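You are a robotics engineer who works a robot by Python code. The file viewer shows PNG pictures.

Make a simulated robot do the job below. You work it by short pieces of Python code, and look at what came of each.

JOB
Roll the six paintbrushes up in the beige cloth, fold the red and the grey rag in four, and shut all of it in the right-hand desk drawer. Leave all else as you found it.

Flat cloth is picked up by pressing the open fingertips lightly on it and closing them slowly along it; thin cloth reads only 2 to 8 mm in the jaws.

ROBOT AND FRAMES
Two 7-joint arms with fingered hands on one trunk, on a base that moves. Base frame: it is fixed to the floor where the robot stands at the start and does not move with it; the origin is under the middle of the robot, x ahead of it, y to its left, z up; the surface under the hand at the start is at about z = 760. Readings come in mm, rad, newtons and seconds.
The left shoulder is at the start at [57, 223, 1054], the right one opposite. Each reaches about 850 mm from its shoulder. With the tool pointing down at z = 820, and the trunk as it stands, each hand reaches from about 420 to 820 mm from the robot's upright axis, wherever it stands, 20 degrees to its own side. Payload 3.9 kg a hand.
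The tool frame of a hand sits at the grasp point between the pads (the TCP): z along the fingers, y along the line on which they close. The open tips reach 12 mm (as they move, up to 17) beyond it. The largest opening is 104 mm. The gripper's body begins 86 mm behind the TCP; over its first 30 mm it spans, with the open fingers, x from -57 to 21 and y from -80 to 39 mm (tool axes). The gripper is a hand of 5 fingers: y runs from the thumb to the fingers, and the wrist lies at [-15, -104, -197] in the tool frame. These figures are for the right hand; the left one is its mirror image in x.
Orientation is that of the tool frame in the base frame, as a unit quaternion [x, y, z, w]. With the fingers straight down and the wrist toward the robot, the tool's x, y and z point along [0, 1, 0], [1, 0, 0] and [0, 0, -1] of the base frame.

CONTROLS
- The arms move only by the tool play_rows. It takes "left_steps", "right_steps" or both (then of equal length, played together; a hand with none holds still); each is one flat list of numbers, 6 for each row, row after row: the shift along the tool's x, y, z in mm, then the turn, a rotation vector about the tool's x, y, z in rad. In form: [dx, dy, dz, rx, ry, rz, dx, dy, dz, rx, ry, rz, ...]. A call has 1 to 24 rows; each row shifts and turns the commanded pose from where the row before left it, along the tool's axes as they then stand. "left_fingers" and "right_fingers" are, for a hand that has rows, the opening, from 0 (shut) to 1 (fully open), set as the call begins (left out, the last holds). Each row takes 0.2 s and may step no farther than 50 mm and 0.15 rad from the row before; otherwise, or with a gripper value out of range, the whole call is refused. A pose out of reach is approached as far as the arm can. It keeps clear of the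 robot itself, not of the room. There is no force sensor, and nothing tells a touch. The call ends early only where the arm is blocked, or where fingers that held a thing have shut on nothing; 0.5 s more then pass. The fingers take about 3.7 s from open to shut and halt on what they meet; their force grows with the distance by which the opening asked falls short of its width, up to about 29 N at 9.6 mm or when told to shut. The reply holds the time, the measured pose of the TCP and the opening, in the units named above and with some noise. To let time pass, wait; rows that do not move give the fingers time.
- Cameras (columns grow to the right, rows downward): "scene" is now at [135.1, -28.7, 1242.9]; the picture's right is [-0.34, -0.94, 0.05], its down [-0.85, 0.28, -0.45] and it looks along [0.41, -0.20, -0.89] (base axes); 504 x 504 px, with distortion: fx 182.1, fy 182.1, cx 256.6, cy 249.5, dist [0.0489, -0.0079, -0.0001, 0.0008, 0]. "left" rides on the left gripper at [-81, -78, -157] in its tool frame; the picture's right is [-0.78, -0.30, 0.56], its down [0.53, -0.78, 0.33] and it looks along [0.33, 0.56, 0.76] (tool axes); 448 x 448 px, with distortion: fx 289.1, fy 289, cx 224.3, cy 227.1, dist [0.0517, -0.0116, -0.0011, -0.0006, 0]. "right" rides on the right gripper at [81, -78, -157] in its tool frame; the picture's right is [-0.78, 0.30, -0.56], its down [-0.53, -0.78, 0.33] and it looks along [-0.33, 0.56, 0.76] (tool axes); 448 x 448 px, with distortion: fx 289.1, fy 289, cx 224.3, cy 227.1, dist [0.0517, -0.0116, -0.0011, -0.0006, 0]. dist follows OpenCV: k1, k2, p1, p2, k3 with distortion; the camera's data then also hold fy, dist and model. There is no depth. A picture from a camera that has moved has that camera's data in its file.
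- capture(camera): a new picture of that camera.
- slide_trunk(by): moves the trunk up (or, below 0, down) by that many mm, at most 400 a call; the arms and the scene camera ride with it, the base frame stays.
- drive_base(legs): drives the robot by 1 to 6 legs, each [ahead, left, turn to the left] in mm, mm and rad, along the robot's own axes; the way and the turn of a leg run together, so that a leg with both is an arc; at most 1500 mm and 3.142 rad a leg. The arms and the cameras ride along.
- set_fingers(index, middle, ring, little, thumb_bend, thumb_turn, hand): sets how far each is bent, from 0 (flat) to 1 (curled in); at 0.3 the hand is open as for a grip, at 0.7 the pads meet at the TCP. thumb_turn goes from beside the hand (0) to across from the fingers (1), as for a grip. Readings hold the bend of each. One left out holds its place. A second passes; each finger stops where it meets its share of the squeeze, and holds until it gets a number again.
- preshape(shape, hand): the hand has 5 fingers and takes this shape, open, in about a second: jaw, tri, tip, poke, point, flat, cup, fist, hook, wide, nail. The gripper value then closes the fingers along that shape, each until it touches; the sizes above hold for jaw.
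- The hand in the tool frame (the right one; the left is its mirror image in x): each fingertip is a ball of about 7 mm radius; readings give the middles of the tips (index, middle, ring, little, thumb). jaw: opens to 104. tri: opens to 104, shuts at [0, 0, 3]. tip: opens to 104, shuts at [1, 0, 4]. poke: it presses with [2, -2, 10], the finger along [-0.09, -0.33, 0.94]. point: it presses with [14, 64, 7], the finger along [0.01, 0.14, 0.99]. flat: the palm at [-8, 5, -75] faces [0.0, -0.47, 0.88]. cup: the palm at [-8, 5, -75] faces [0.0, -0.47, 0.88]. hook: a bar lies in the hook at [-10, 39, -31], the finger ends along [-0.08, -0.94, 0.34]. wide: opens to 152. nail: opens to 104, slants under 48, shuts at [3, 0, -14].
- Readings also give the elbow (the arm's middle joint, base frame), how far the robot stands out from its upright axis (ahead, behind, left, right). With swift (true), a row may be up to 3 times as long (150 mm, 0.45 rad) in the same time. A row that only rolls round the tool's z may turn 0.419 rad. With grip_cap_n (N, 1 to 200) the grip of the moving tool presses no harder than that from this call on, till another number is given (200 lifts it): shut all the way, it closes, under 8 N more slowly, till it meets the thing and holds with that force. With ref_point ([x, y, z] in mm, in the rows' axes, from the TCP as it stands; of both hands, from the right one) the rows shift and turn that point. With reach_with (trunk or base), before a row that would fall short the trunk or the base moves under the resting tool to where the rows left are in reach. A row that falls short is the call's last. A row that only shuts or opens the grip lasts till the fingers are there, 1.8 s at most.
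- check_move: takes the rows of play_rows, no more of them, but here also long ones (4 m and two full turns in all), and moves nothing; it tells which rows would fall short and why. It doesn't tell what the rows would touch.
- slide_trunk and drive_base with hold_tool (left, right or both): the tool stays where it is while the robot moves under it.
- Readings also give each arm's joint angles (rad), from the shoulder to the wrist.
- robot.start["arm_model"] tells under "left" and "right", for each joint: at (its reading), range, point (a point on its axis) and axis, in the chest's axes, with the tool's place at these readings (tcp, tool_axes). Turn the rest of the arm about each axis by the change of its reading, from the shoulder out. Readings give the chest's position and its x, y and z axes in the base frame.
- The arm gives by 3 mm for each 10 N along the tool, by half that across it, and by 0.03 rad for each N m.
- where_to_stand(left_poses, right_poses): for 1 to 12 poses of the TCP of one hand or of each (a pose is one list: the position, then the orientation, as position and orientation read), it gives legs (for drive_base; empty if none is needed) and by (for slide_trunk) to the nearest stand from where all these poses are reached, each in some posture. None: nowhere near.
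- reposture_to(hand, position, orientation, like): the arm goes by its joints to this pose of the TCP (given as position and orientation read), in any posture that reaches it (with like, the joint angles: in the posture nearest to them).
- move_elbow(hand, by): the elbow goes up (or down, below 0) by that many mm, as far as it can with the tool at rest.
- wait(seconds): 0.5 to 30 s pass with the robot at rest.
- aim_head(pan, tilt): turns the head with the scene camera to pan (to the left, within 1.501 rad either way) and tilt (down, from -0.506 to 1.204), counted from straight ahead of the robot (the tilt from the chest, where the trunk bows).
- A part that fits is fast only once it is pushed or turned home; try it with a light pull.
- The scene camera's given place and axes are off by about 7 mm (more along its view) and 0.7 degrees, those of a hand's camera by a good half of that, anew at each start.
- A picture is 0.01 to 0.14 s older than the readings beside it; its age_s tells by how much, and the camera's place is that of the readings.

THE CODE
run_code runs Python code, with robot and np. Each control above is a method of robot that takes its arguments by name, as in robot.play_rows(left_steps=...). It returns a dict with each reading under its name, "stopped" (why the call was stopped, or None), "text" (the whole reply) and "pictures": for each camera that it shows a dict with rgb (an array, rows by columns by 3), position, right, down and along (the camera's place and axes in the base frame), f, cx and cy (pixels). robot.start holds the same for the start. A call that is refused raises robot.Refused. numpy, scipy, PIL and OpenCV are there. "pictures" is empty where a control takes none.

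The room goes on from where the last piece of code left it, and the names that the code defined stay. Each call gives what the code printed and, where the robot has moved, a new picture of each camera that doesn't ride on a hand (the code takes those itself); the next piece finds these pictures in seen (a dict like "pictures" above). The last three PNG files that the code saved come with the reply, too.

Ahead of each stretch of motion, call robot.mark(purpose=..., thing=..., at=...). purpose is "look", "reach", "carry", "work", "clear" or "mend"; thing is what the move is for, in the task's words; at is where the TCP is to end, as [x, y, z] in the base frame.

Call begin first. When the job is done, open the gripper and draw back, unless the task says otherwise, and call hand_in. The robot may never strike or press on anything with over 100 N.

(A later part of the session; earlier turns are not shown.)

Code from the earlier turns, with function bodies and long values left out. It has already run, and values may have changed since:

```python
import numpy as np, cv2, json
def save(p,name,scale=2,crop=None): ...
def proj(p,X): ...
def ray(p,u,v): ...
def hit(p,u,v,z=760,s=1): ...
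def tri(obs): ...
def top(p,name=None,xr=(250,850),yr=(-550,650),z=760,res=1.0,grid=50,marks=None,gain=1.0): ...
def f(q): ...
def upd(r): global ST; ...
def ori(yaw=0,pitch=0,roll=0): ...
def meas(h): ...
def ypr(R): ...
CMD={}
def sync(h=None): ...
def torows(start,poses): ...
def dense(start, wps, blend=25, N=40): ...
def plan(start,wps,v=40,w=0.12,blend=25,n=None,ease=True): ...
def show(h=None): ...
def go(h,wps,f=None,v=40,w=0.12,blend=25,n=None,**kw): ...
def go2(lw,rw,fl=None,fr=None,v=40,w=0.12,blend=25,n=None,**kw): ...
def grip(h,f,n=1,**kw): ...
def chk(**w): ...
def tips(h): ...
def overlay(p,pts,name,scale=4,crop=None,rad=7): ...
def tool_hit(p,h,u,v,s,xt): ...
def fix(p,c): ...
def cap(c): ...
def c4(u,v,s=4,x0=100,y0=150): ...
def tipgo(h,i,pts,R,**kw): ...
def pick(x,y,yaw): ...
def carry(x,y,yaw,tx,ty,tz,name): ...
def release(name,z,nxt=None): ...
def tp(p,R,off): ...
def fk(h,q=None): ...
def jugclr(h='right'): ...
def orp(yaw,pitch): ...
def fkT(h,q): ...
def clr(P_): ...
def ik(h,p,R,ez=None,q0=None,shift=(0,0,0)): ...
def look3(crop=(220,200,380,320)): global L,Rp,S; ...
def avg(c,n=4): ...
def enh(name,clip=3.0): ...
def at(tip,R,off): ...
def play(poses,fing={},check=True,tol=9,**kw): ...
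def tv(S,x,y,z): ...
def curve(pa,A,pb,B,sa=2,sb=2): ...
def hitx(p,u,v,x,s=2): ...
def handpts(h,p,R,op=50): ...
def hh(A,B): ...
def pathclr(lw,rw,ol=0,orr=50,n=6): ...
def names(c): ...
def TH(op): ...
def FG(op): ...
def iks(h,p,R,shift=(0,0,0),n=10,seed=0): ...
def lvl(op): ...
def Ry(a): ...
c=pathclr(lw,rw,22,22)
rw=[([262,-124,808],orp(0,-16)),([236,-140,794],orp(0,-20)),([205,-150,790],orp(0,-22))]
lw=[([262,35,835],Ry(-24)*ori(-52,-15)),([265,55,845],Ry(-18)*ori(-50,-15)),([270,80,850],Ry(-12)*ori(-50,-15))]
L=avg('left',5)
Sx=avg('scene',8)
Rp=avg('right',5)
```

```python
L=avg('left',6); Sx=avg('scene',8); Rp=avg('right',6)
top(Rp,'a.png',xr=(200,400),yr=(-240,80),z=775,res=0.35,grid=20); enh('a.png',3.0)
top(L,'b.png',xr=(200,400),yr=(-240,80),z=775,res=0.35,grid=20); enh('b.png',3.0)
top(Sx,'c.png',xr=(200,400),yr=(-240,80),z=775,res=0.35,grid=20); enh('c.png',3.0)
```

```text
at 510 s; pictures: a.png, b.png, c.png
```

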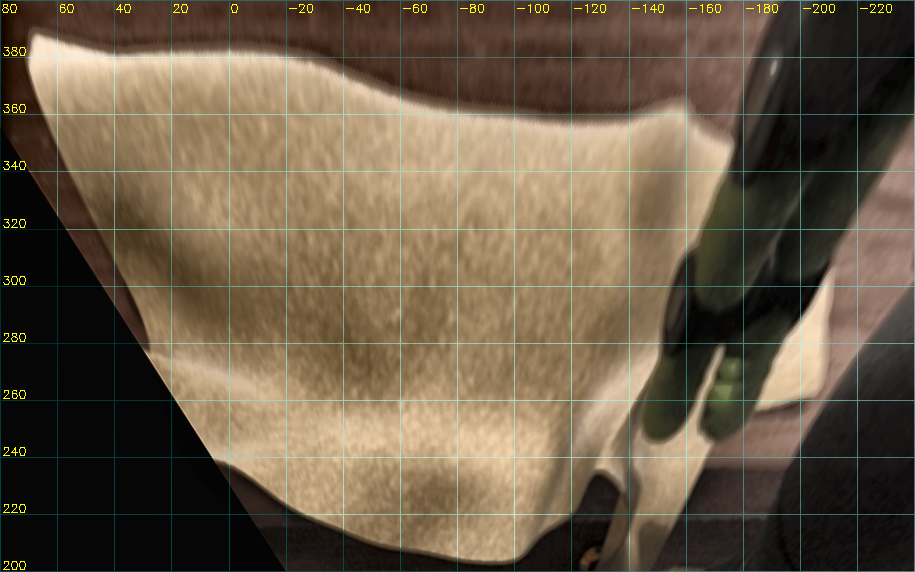

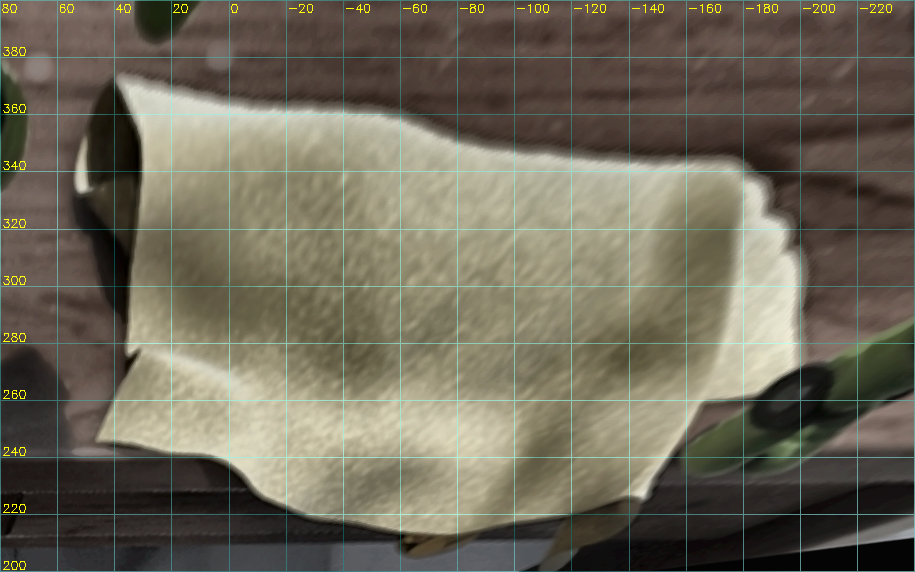

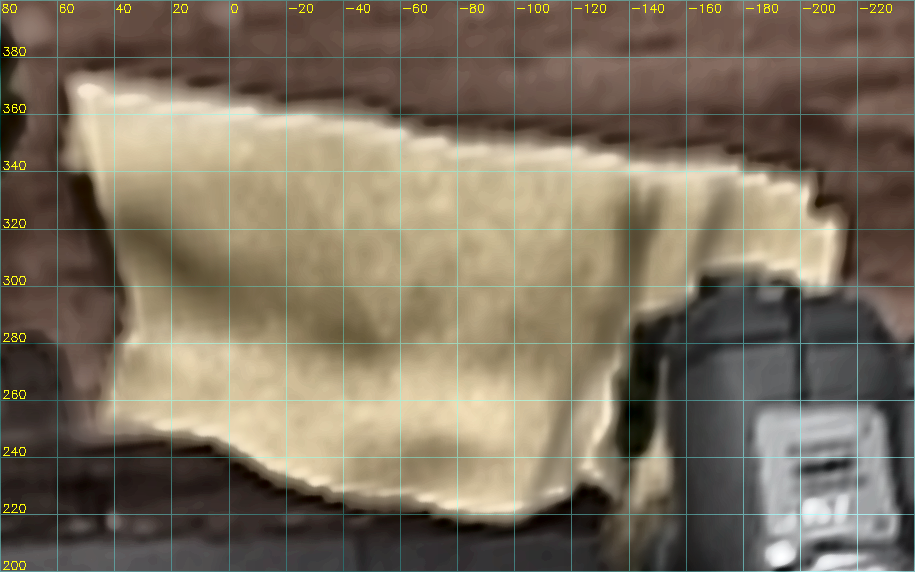

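```python
rw=[([205,-150,820],orp(0,-18)),([255,-115,835],orp(-5,-8)),([310,-84,822],ori(-10,0))]
c=pathclr([CMD['left']]*3,rw,24,92); print(min(c)); assert min(c)>10
robot.mark(purpose='reach',thing='rolled beige cloth',at=[310,-84,774])
go('right',rw,f=94/104,v=14,w=0.1,blend=15)
show(); print(tips('right'))
L=avg('left',4); Rp=avg('right',4)
top(Rp,'a.png',xr=(200,400),yr=(-240,80),z=770,res=0.35,grid=20); enh('a.png',3.0)
save(L,'b.png',2); enh('b.png',2.0)
```

```text
36
left [269.9  80.7 849.7] [-53.3 -22.3  10. ] err [-0.1  0.7 -0.3] open 23.8 elbow [-28.0, 437.0, 907.0] q [ 0.89  0.93 -0.78  2.15  0.96 -0.84  0.08]
right [310.3 -83.4 822.4] [-10.   -0.   -0.3] err [0.3 0.6 0.4] open 95.5 elbow [131.0, -372.0, 1057.0] q [ 1.76  0.4  -1.71  1.8   0.91 -1.46  1.65]
[[ 364.6  -83.8  818.5]
 [ 361.4 -101.6  818.7]
 [ 299.  -107.1  878.7]
 [ 296.  -117.   884.5]
 [ 255.9  -73.9  818.6]]
at 512 s; pictures: scene, a.png, b.png
```

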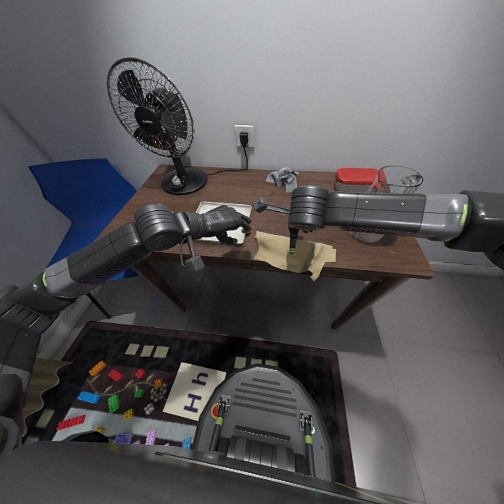

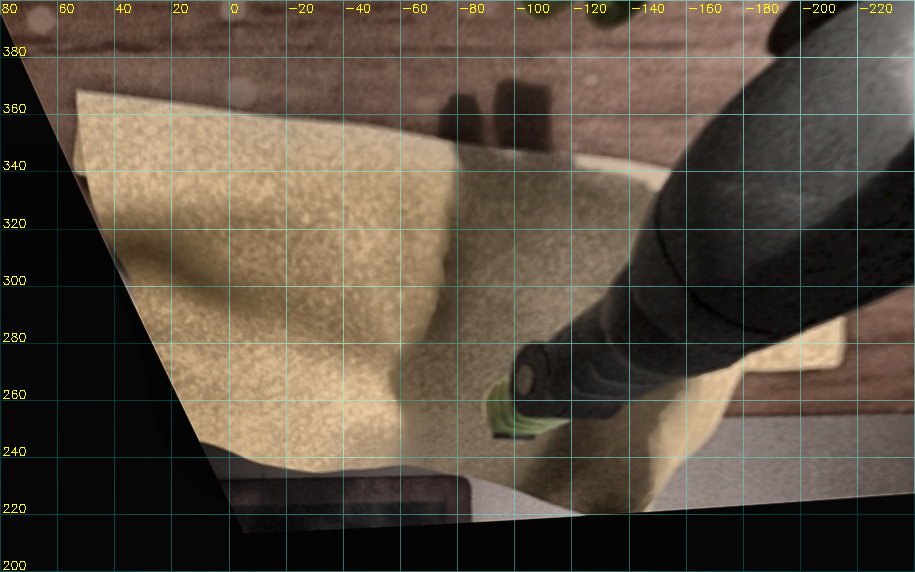

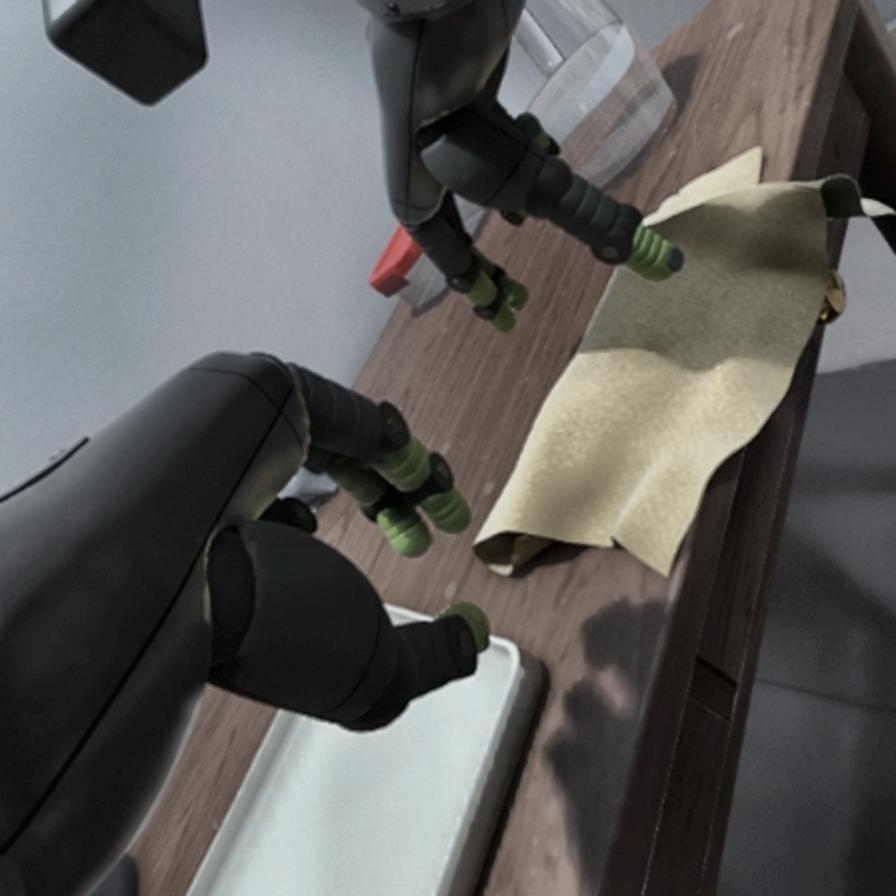

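```python
go('right',[([314,-84,790],ori(-10,0)),([314,-84,774.5],ori(-10,0))],v=[16,8],blend=5)
robot.mark(purpose='work',thing='tuck the end of the beige cloth under the roll',at=[335,-84,775])
go('right',[([317,-84.5,774.5],ori(-10,0))],f=0,n=14,grip_cap_n=10)
show(); print(tips('right'))
L=avg('left',4); Rp=avg('right',4)
save(Rp,'a.png',2); save(L,'b.png',2); enh('b.png',2.0)
```

```text
left [269.9  80.8 849.6] [-53.3 -22.3  10. ] err [-0.1  0.8 -0.4] open 23.8 elbow [-29.0, 437.0, 908.0] q [ 0.89  0.92 -0.78  2.15  0.96 -0.84  0.08]
right [315.9 -83.8 775.6] [-10.    0.1  -0.2] err [-1.1  0.7  1.1] open 41.0 elbow [131.0, -367.0, 1032.0] q [ 1.67  0.38 -1.76  1.74  0.82 -1.4   1.67]
[[ 339.5  -80.5  771.6]
 [ 337.   -96.4  772.3]
 [ 305.6 -107.7  839.1]
 [ 302.7 -118.3  844.2]
 [ 279.2  -78.9  771.8]]
at 520 s; pictures: scene, a.png, b.png
```

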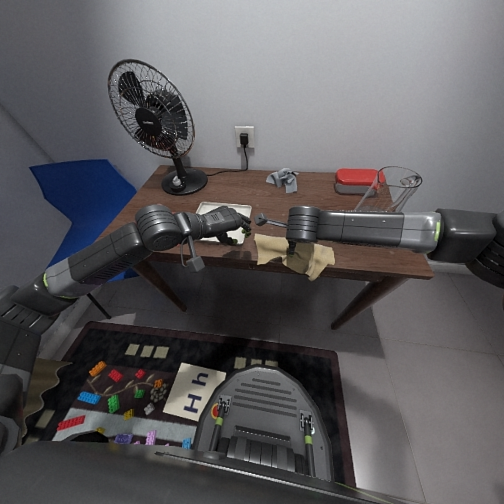

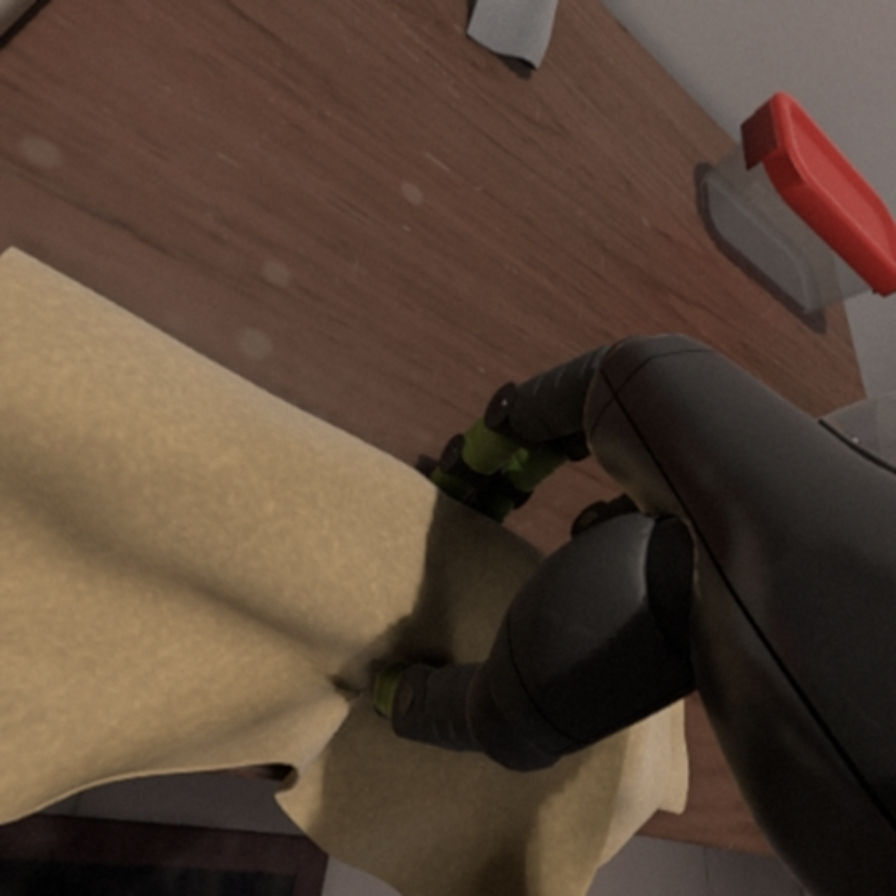

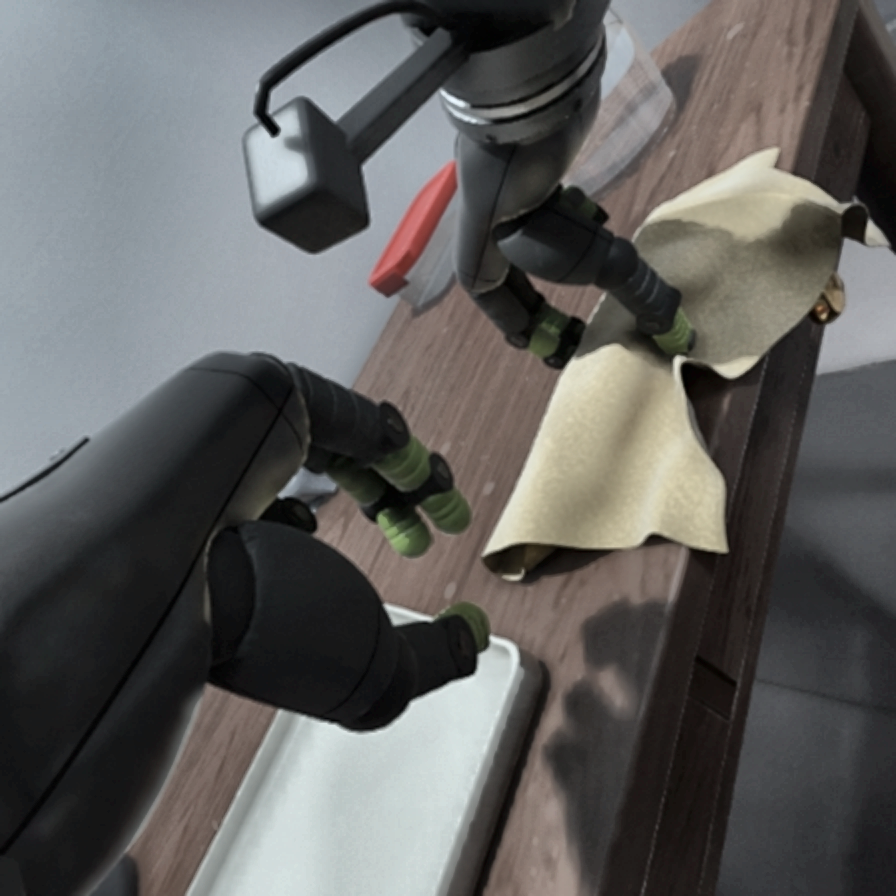

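```python
rw=[([322,-85,790],ori(-9,-5)),([360,-86,818],ori(-5,-26)),([410,-87,836],ori(0,-52))]
c=pathclr([CMD['left']]*3,rw,24,41); print(min(c)); assert min(c)>10
go('right',rw,v=[7,12,14],w=0.08,blend=12)
show(); print(tips('right'))
L=avg('left',4); Rp=avg('right',4); Sx=avg('scene',4)
save(Rp,'a.png',2); save(L,'b.png',2); enh('b.png',2.0); save(Sx,'c.png',8,(235,195,350,280))
```

```text
21
STOPPED: stopped in row 9 (right hand): the held thing left the tool; the commanded pose is now the measured one
t: 521.6
left_position: [270.0, 80.7, 849.7]
left_orientation: [0.922, 0.324, 0.142, 0.156]
left_opening: 23.8
left_shape: tri
left_bend: [0.61, 0.62, 0.95, 0.96, 0.61, 1.0]
left_fingertips: [[-8.4, 17.1, 3.8], [8.6, 18.6, 2.8], [25.1, -7.4, -54.7], [35.7, -8.2, -62.9], [0.4, -19.3, 3.5]]
left_joint angles: [0.888, 0.925, -0.784, 2.149, 0.955, -0.836, 0.08]
left_elbow: [-29.0, 437.0, 908.0]
right_position: [365.1, -85.8, 820.2]
right_orientation: [0.711, 0.658, 0.171, 0.182]
right_opening: 2.2
right_shape: tri
right_bend: [0.69, 0.7, 0.95, 0.97, 0.66, 1.0]
right_fingertips: [[8.9, 6.8, 4.6], [-9.0, 5.1, 3.6], [-25.3, -6.9, -56.1], [-35.9, -9.3, -62.0], [0.5, -13.0, 3.0]]
right_joint angles: [1.686, 0.396, -1.89, 1.845, 0.257, -1.428, 1.854]
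right_elbow: [129.0, -371.0, 1034.0]
right joints allow a turn about the tool's z of: [1.571, -1.571]
trunk travel left (down, up): [-179.0, 213.0]
robot x, y, heading: [-237.4, -35.4, -0.006]
stands out: [630.0, 420.0, 560.0, 400.0]
chest position: [-216.4, -37.9, 1066.1]
chest axes: [[0.9866, -0.0026, -0.1632], [0.0025, 1.0, -0.0009], [0.1632, 0.0004, 0.9866]]
head pan, tilt: [0.15, 0.75]
stopped in row 9 (right hand): the held thing left the tool; the commanded pose is now the measured one
left [270.   80.7 849.7] [-53.3 -22.3  10. ] err [ 0.   0.7 -0.3] open 23.8 elbow [-29.0, 437.0, 908.0] q [ 0.89  0.92 -0.78  2.15  0.96 -0.84  0.08]
right [365.1 -85.8 820.2] [ -4.5 -28.9   0.2] err [-44.9   1.2 -15.8] open 2.2 elbow [129.0, -371.0, 1034.0] q [ 1.69  0.4  -1.89  1.84  0.26 -1.43  1.85]
Traceback (most recent call last):
  File "code155", line 3, in <module>
    go('right',rw,v=[7,12,14],w=0.08,blend=12)
    ~~^^^^^^^^^^^^^^^^^^^^^^^^^^^^^^^^^^^^^^^^
  File "code6", line 74, in go
    return play({h:plan(CMD[h],wps,v,w,blend,n)},{h:f},**kw)
  File "code62", line 18, in play
    raise RuntimeError('stopped or short')
RuntimeError: stopped or short
at 522 s; pictures: scene
```

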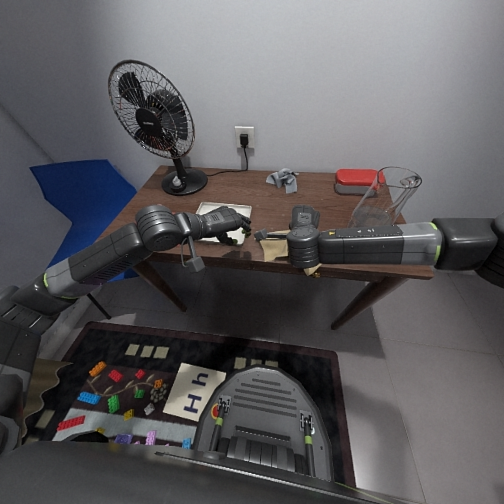

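```python
L=avg('left',4); Rp=avg('right',4); Sx=avg('scene',6)
save(Rp,'a.png',2); save(L,'b.png',2); enh('b.png',2.0); save(Sx,'c.png',8,(235,195,350,290))
```

```text
at 523 s; pictures: a.png, b.png, c.png
```

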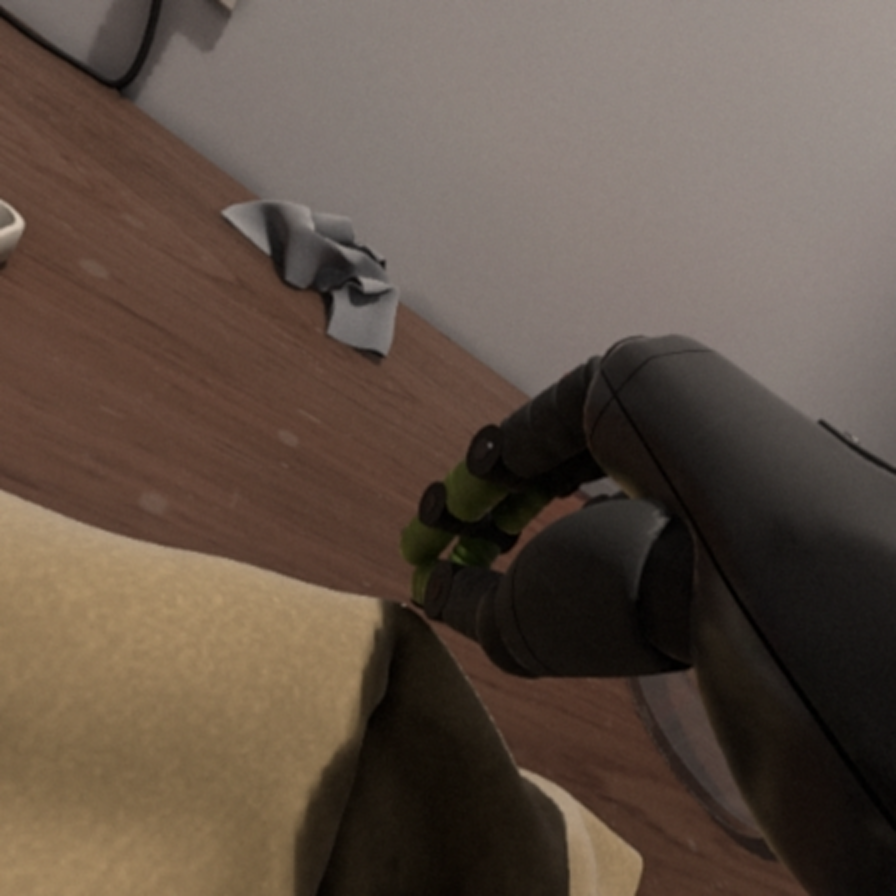

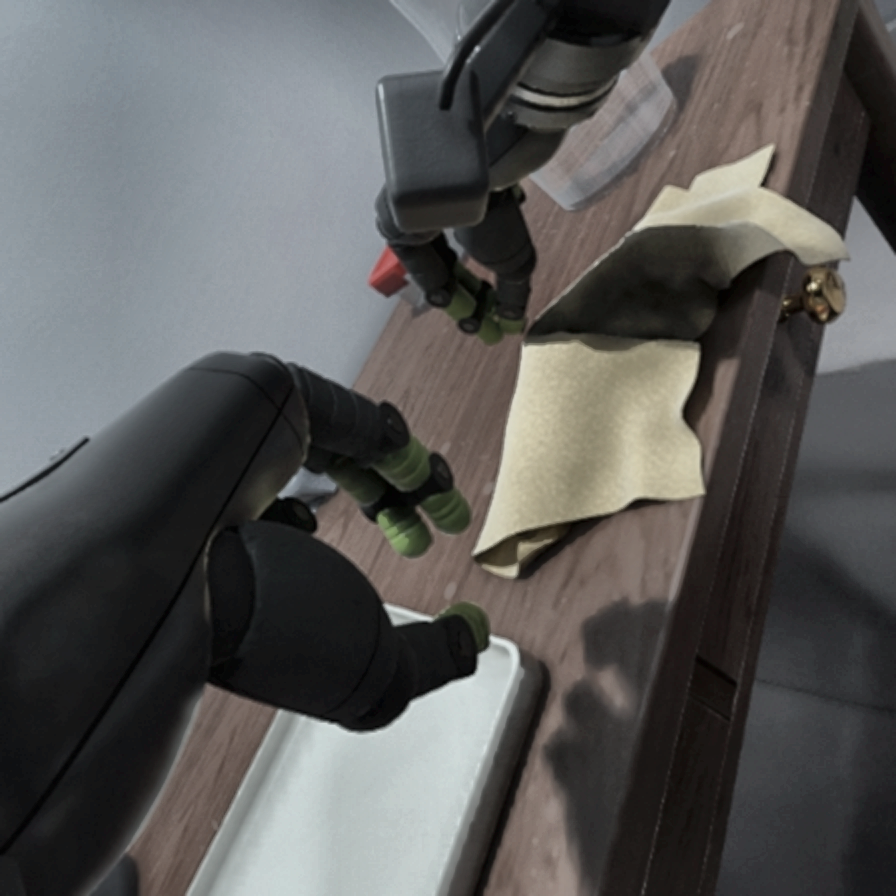

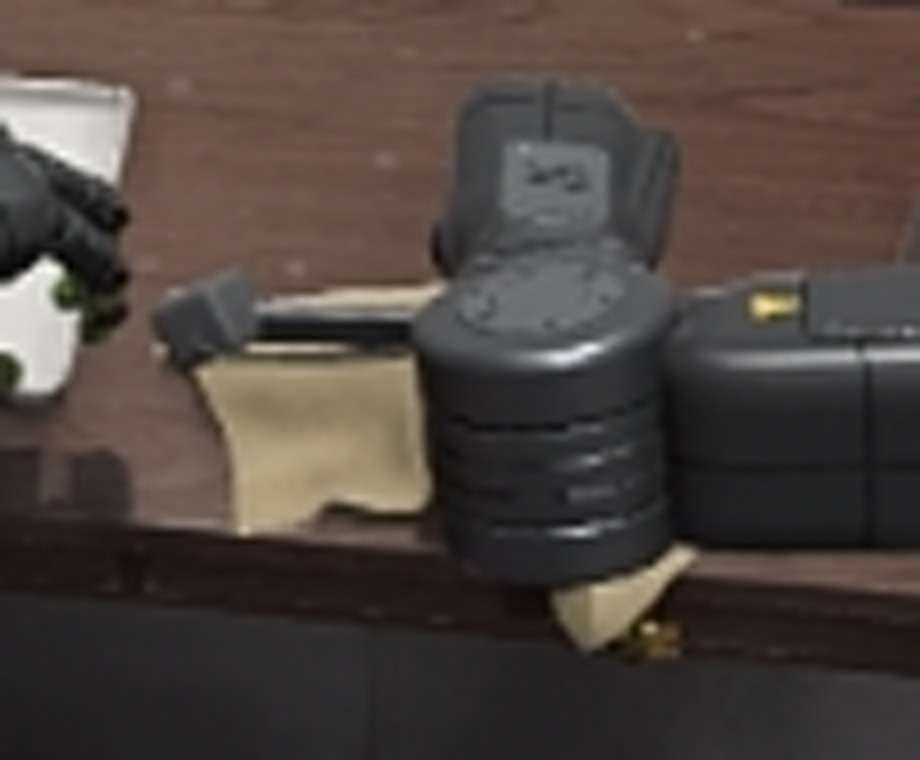

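```python
L=avg('left',6); Rp=avg('right',6)
print(tri([(Rp,400,603,2),(L,524,336,2)]), tips('right'))
save(L,'a.png',5,(215,60,440,300)); enh('a.png',3.0)
save(Rp,'b.png',4,(120,240,340,448)); enh('b.png',3.0)
```

```text
(array([355.76896864, -76.20299911, 808.57994493]), [0.5628386170584099, 0.5628386170583783]) [[ 373.9  -77.5  819.5]
 [ 370.6  -95.2  819.5]
 [ 330.1 -108.7  865.9]
 [ 324.3 -118.9  869.8]
 [ 355.2  -84.5  811.3]]
at 523 s; pictures: a.png, b.png
```

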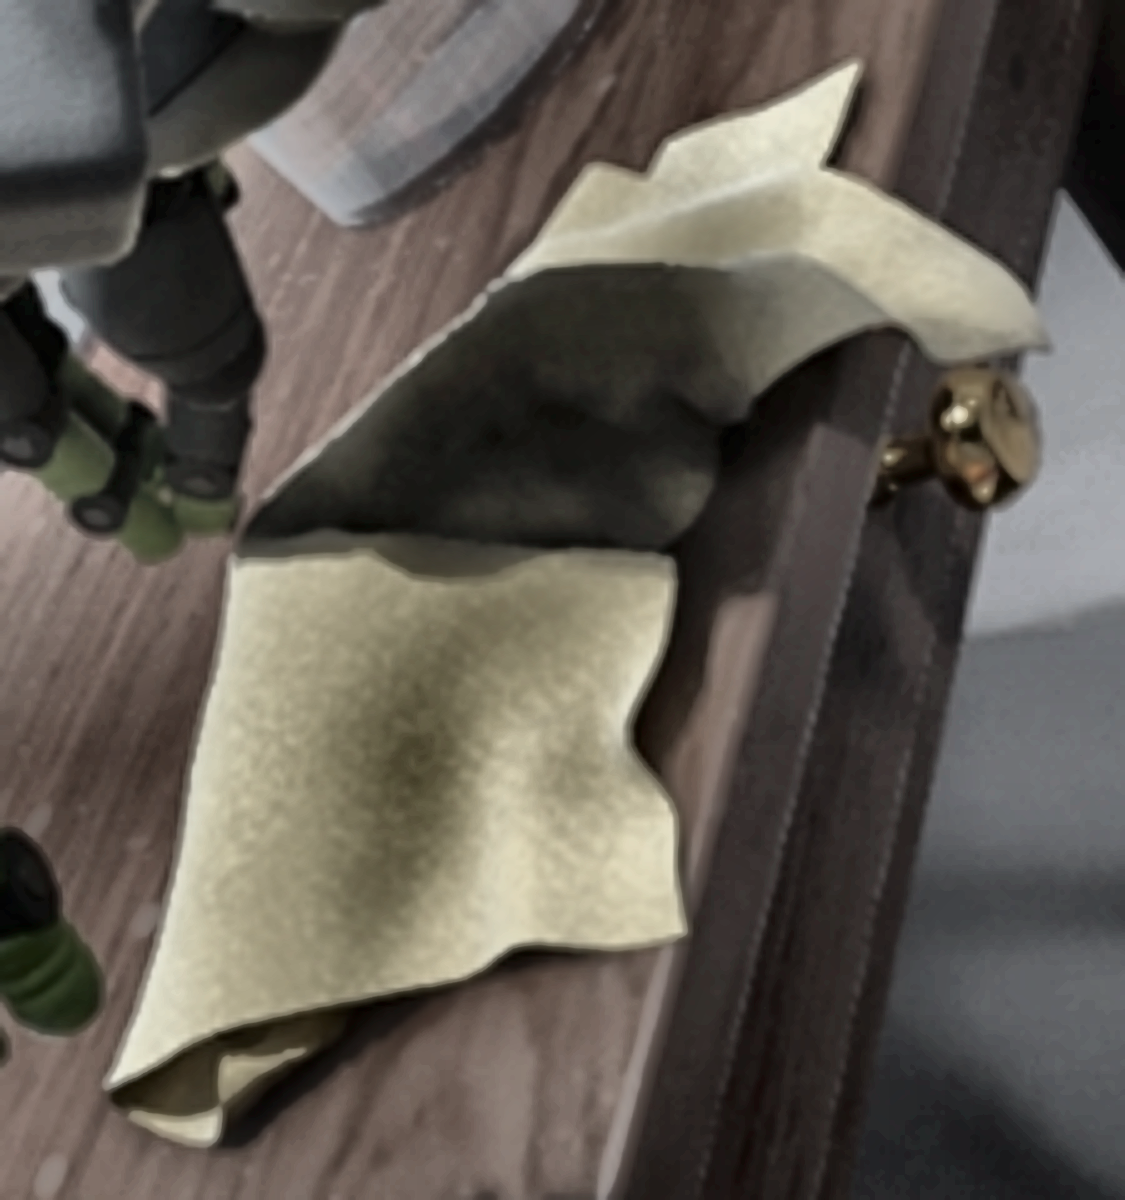

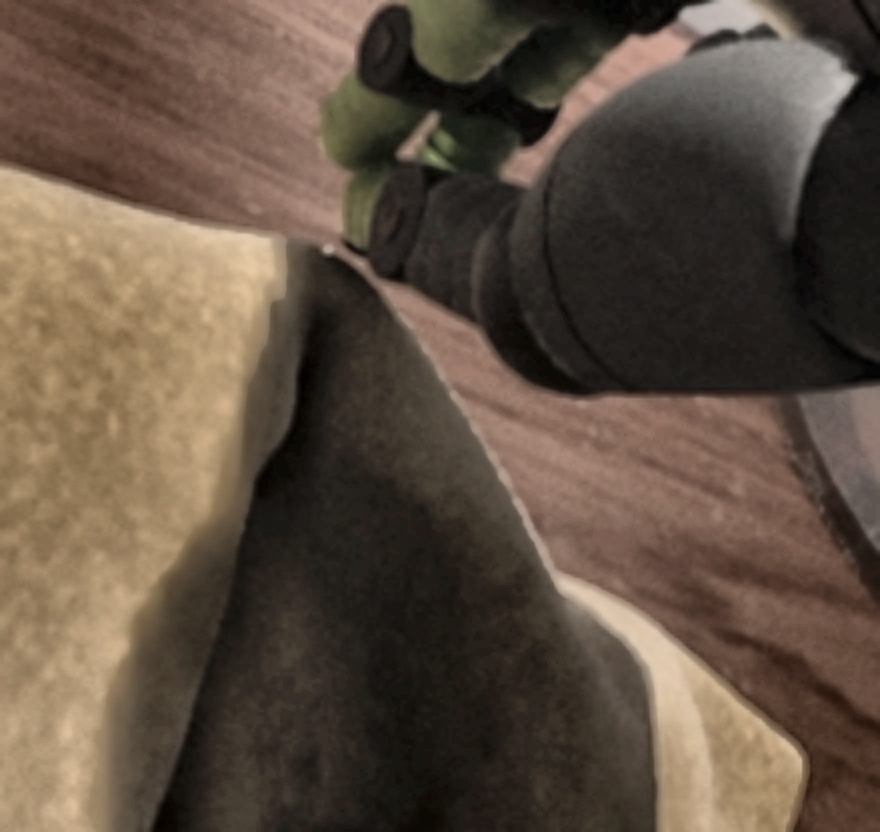

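```python
robot.mark(purpose='mend',thing='smooth the beige cloth back over the roll',at=[262,-74,782])
rw=[([350,-78,813],ori(-5,-14)),([325,-74,799],ori(-8,-4)),([298,-73,795],ori(-8,0))]
go('right',rw,v=8,w=0.08,blend=10)
show(); print(tips('right'))
L=avg('left',4); Rp=avg('right',4)
save(Rp,'a.png',2); save(L,'b.png',4,(215,60,440,300)); enh('b.png',2.0)
```

```text
left [270.   80.8 849.5] [-53.3 -22.3  10. ] err [ 0.   0.8 -0.5] open 23.8 elbow [-29.0, 437.0, 909.1] q [ 0.89  0.92 -0.78  2.15  0.95 -0.84  0.08]
right [297.4 -72.8 794.5] [-8.   0.2 -0.2] err [-0.6  0.2 -0.5] open 0.0 elbow [131.0, -366.0, 1038.0] q [ 1.69  0.38 -1.73  1.81  0.84 -1.45  1.67]
[[ 300.1  -63.9  790.1]
 [ 295.3  -82.4  789.6]
 [ 289.   -96.5  859.5]
 [ 287.3 -108.2  865.3]
 [ 293.3  -71.8  790.4]]
at 528 s; pictures: scene, a.png, b.png
```

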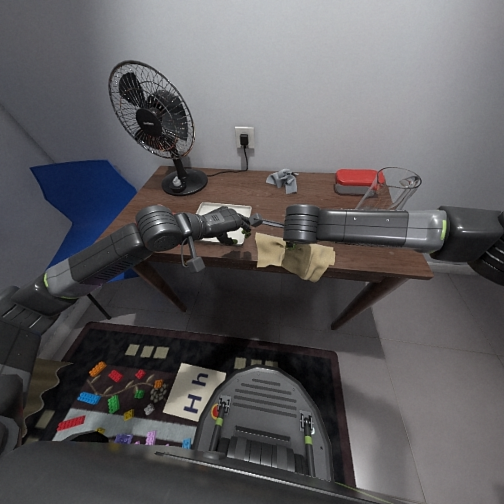

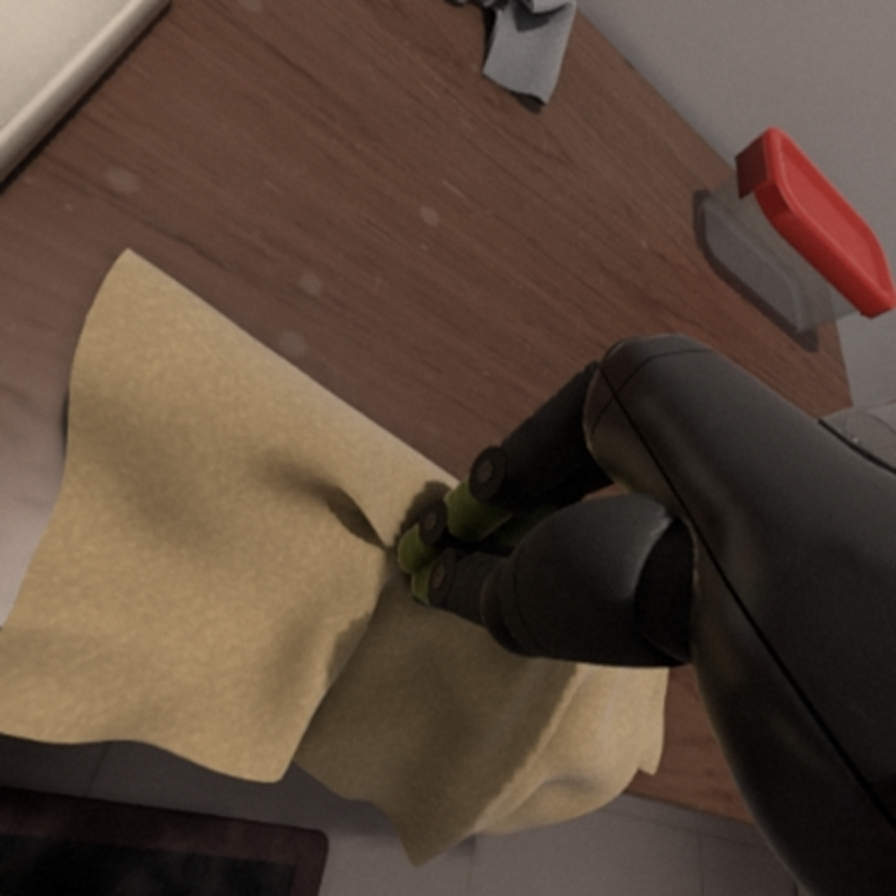

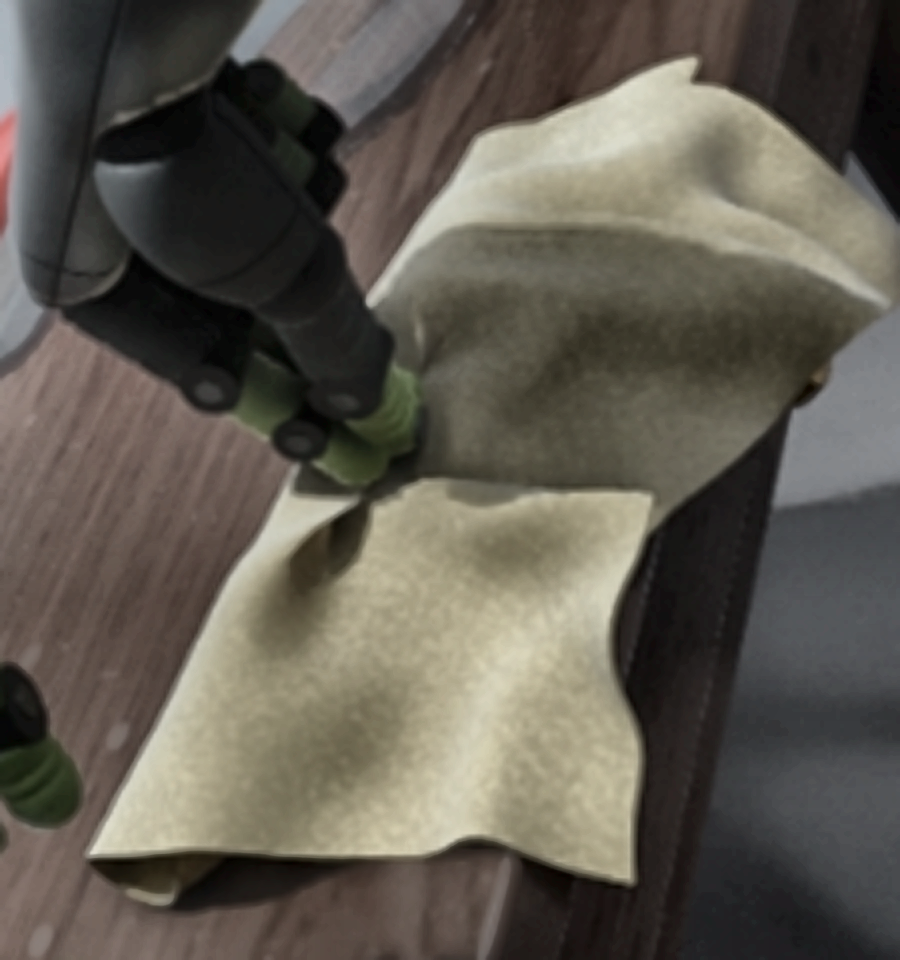

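```python
L=avg('left',6); Sx=avg('scene',8); Rp=avg('right',6)
top(Rp,'a.png',xr=(180,400),yr=(-240,80),z=772,res=0.35,grid=20); enh('a.png',3.0)
top(L,'b.png',xr=(180,400),yr=(-240,80),z=772,res=0.35,grid=20); enh('b.png',3.0)
top(Sx,'c.png',xr=(180,400),yr=(-240,80),z=772,res=0.35,grid=20); enh('c.png',3.0)
```

```text
at 535 s; pictures: a.png, b.png, c.png
```

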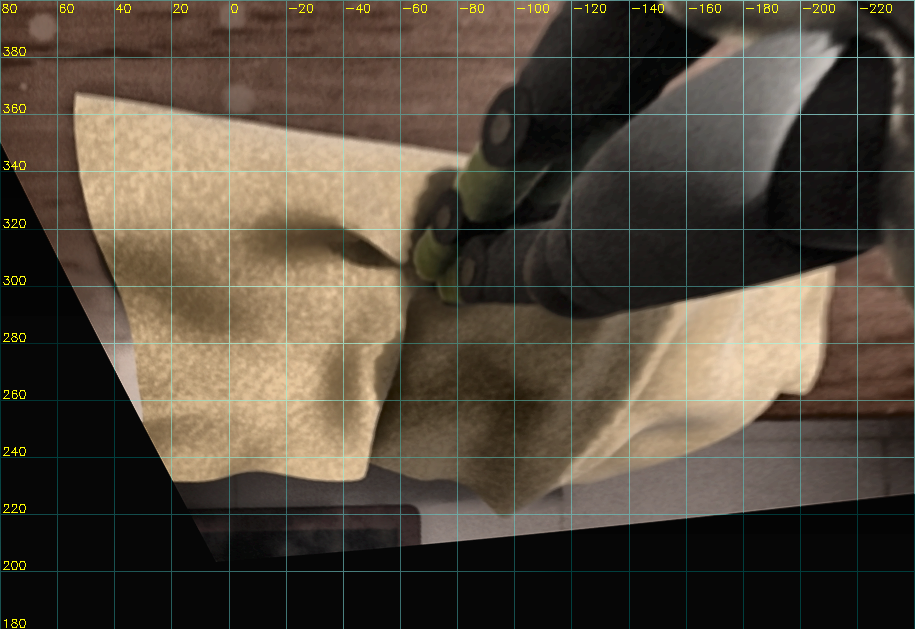

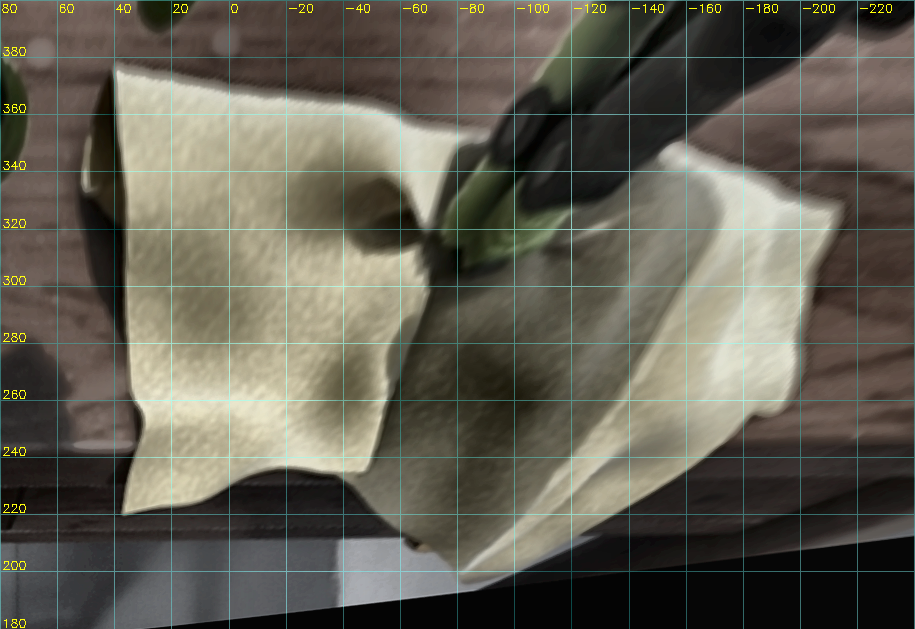

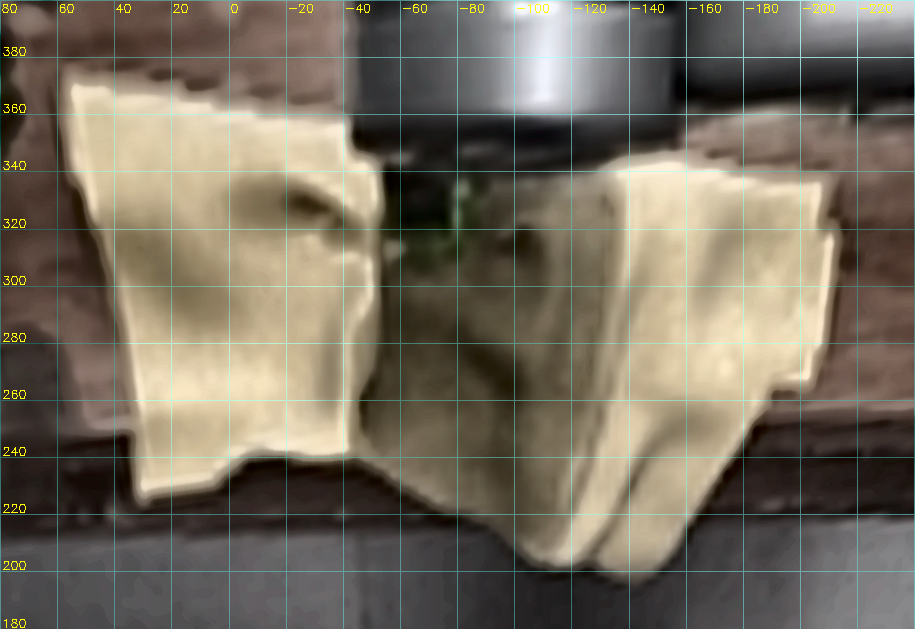

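```python
rw=[([297,-78,818],ori(-8,0)),([288,-135,828],ori(-8,0)),([281,-186,815],ori(-8,-1))]
lw=[([275,78,850],Ry(-10)*ori(-48,-14)),([300,58,845],Ry(-5)*ori(-38,-8)),([322,24,820],ori(-28,-1))]
c=pathclr(lw,rw,40,40); print(c); assert min(c)>10
robot.mark(purpose='reach',thing='ends of the rolled beige cloth',at=[281,-186,772])
go2(lw,rw,fl=42/104,fr=42/104,v=[12,22,18],w=0.1,blend=15)
show(); print(tips('left'),tips('right'))
L=avg('left',5); Sx=avg('scene',6); Rp=avg('right',5)
top(Rp,'a.png',xr=(200,400),yr=(-240,-40),z=768,res=0.25,grid=20); enh('a.png',3.0)
top(L,'b.png',xr=(200,400),yr=(-120,80),z=768,res=0.25,grid=20); enh('b.png',3.0)
save(Sx,'c.png',8,(235,195,350,290))
```

```text
[24, 25, 27, 29, 31, 40, 50, 60, 71, 65, 56, 49, 42, 36, 33]
left [321.5  24.8 819.2] [-28.2  -0.9  -0. ] err [-0.5  0.8 -0.8] open 42.2 elbow [74.0, 323.0, 899.0] q [ 1.14  0.49 -0.92  1.8   0.77 -1.4   0.51]
right [ 281.2 -186.5  815.1] [-7.9 -0.9  0.3] err [ 0.2 -0.5  0.1] open 42.6 elbow [74.0, -471.0, 1053.0] q [ 1.74  0.75 -1.74  2.05  0.83 -1.37  1.57]
[[341.9   3.1 815.4]
 [350.4  20.1 816.6]
 [326.   50.9 873.8]
 [330.2  60.6 881.9]
 [295.6  38.8 815.4]] [[ 310.4 -181.7  811.2]
 [ 308.  -199.2  811.7]
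 [ 269.6 -210.4  869.8]
 [ 267.5 -220.8  876.1]
 [ 252.4 -181.8  810.7]]
at 538 s; pictures: scene, a.png, b.png, c.png
```

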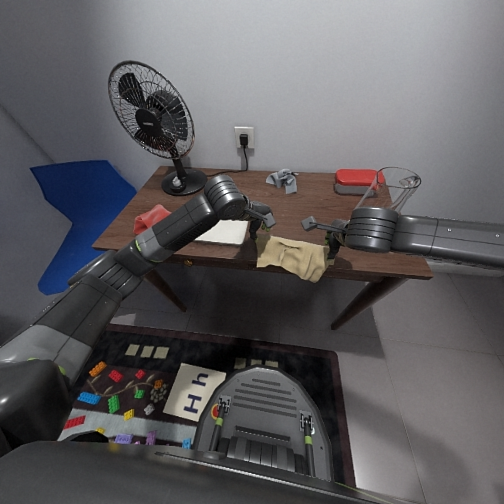

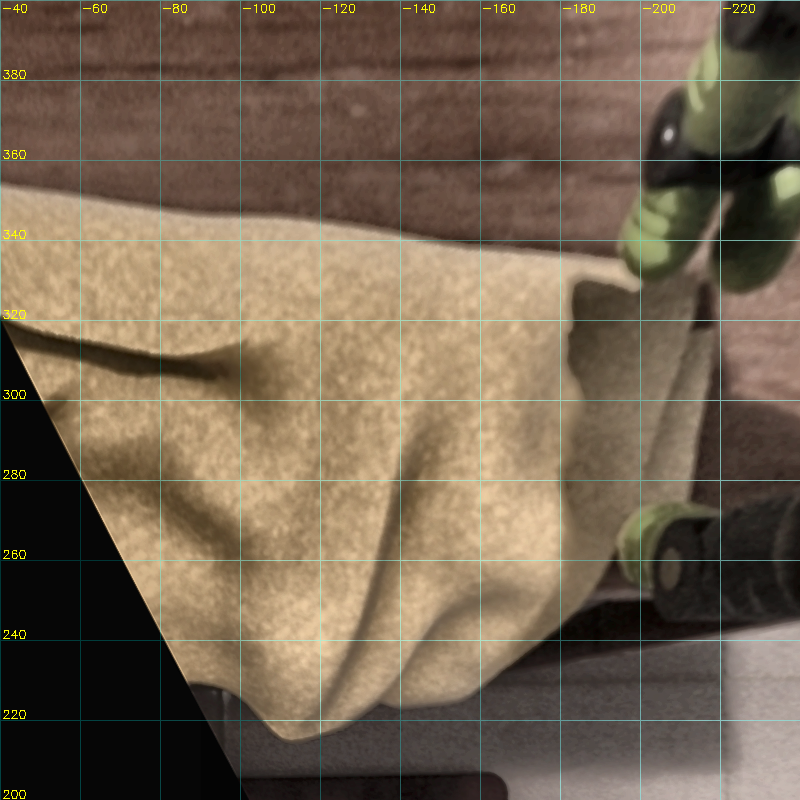

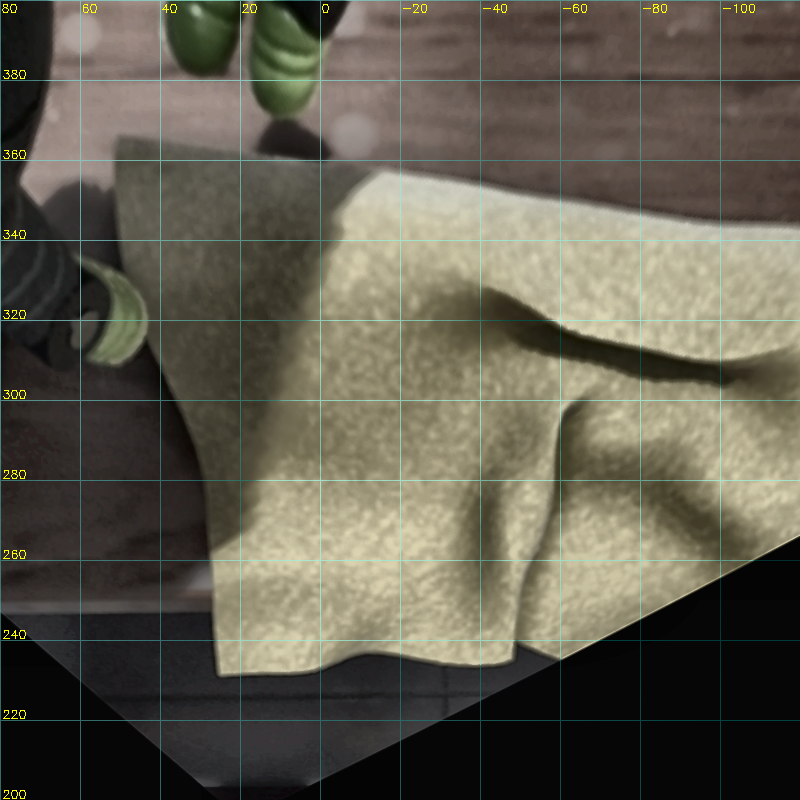

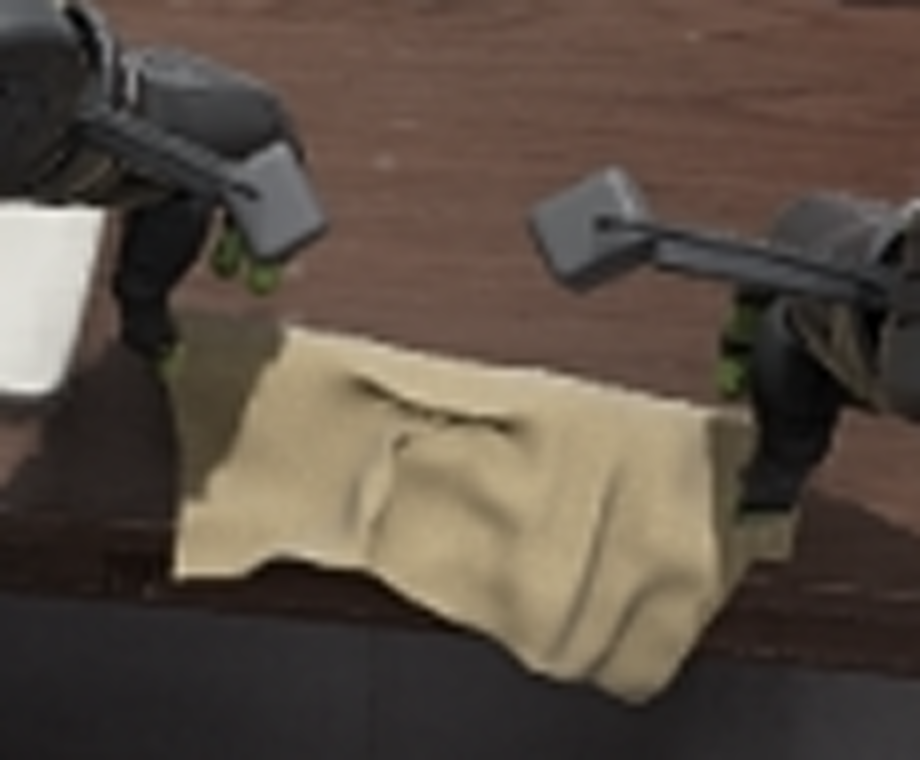

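```python
lw=[([316,21,796],ori(-14,-1)),([315,21,773],ori(-14,-1))]
rw=[([281,-184,794],ori(0,-1)),([281,-184,772.5],ori(0,-1))]
c=pathclr(lw,rw,42,42); print(c); assert min(c)>8
go2(lw,rw,v=[12,6],w=0.1,blend=5)
show(); print(tips('left'),tips('right'))
L=avg('left',3); Rp=avg('right',3)
save(L,'a.png',2); save(Rp,'b.png',2); enh('a.png',2.0); enh('b.png',2.0)
```

```text
[29, 25, 21, 18, 15, 15, 15, 15, 15, 15]
left [315.3  22.  773.6] [-13.9  -1.3   0.2] err [0.3 1.  0.6] open 42.4 elbow [63.0, 310.0, 871.0] q [ 1.04  0.45 -0.98  1.82  0.52 -1.45  0.78]
right [ 282.2 -184.9  775.1] [-0.2 -1.5  0. ] err [ 1.2 -0.9  2.6] open 42.6 elbow [69.0, -476.0, 1036.0] q [ 1.67  0.77 -1.8   2.03  0.72 -1.22  1.49]
[[340.6   8.1 770.7]
 [344.4  24.6 771.2]
 [312.9  48.3 828.2]
 [314.5  58.8 836.4]
 [286.8  29.2 769.6]] [[ 309.8 -177.4  771.7]
 [ 310.5 -193.9  772. ]
 [ 273.3 -209.9  829.9]
 [ 272.6 -220.4  836.2]
 [ 253.1 -184.1  770.4]]
at 541 s; pictures: scene, a.png, b.png
```

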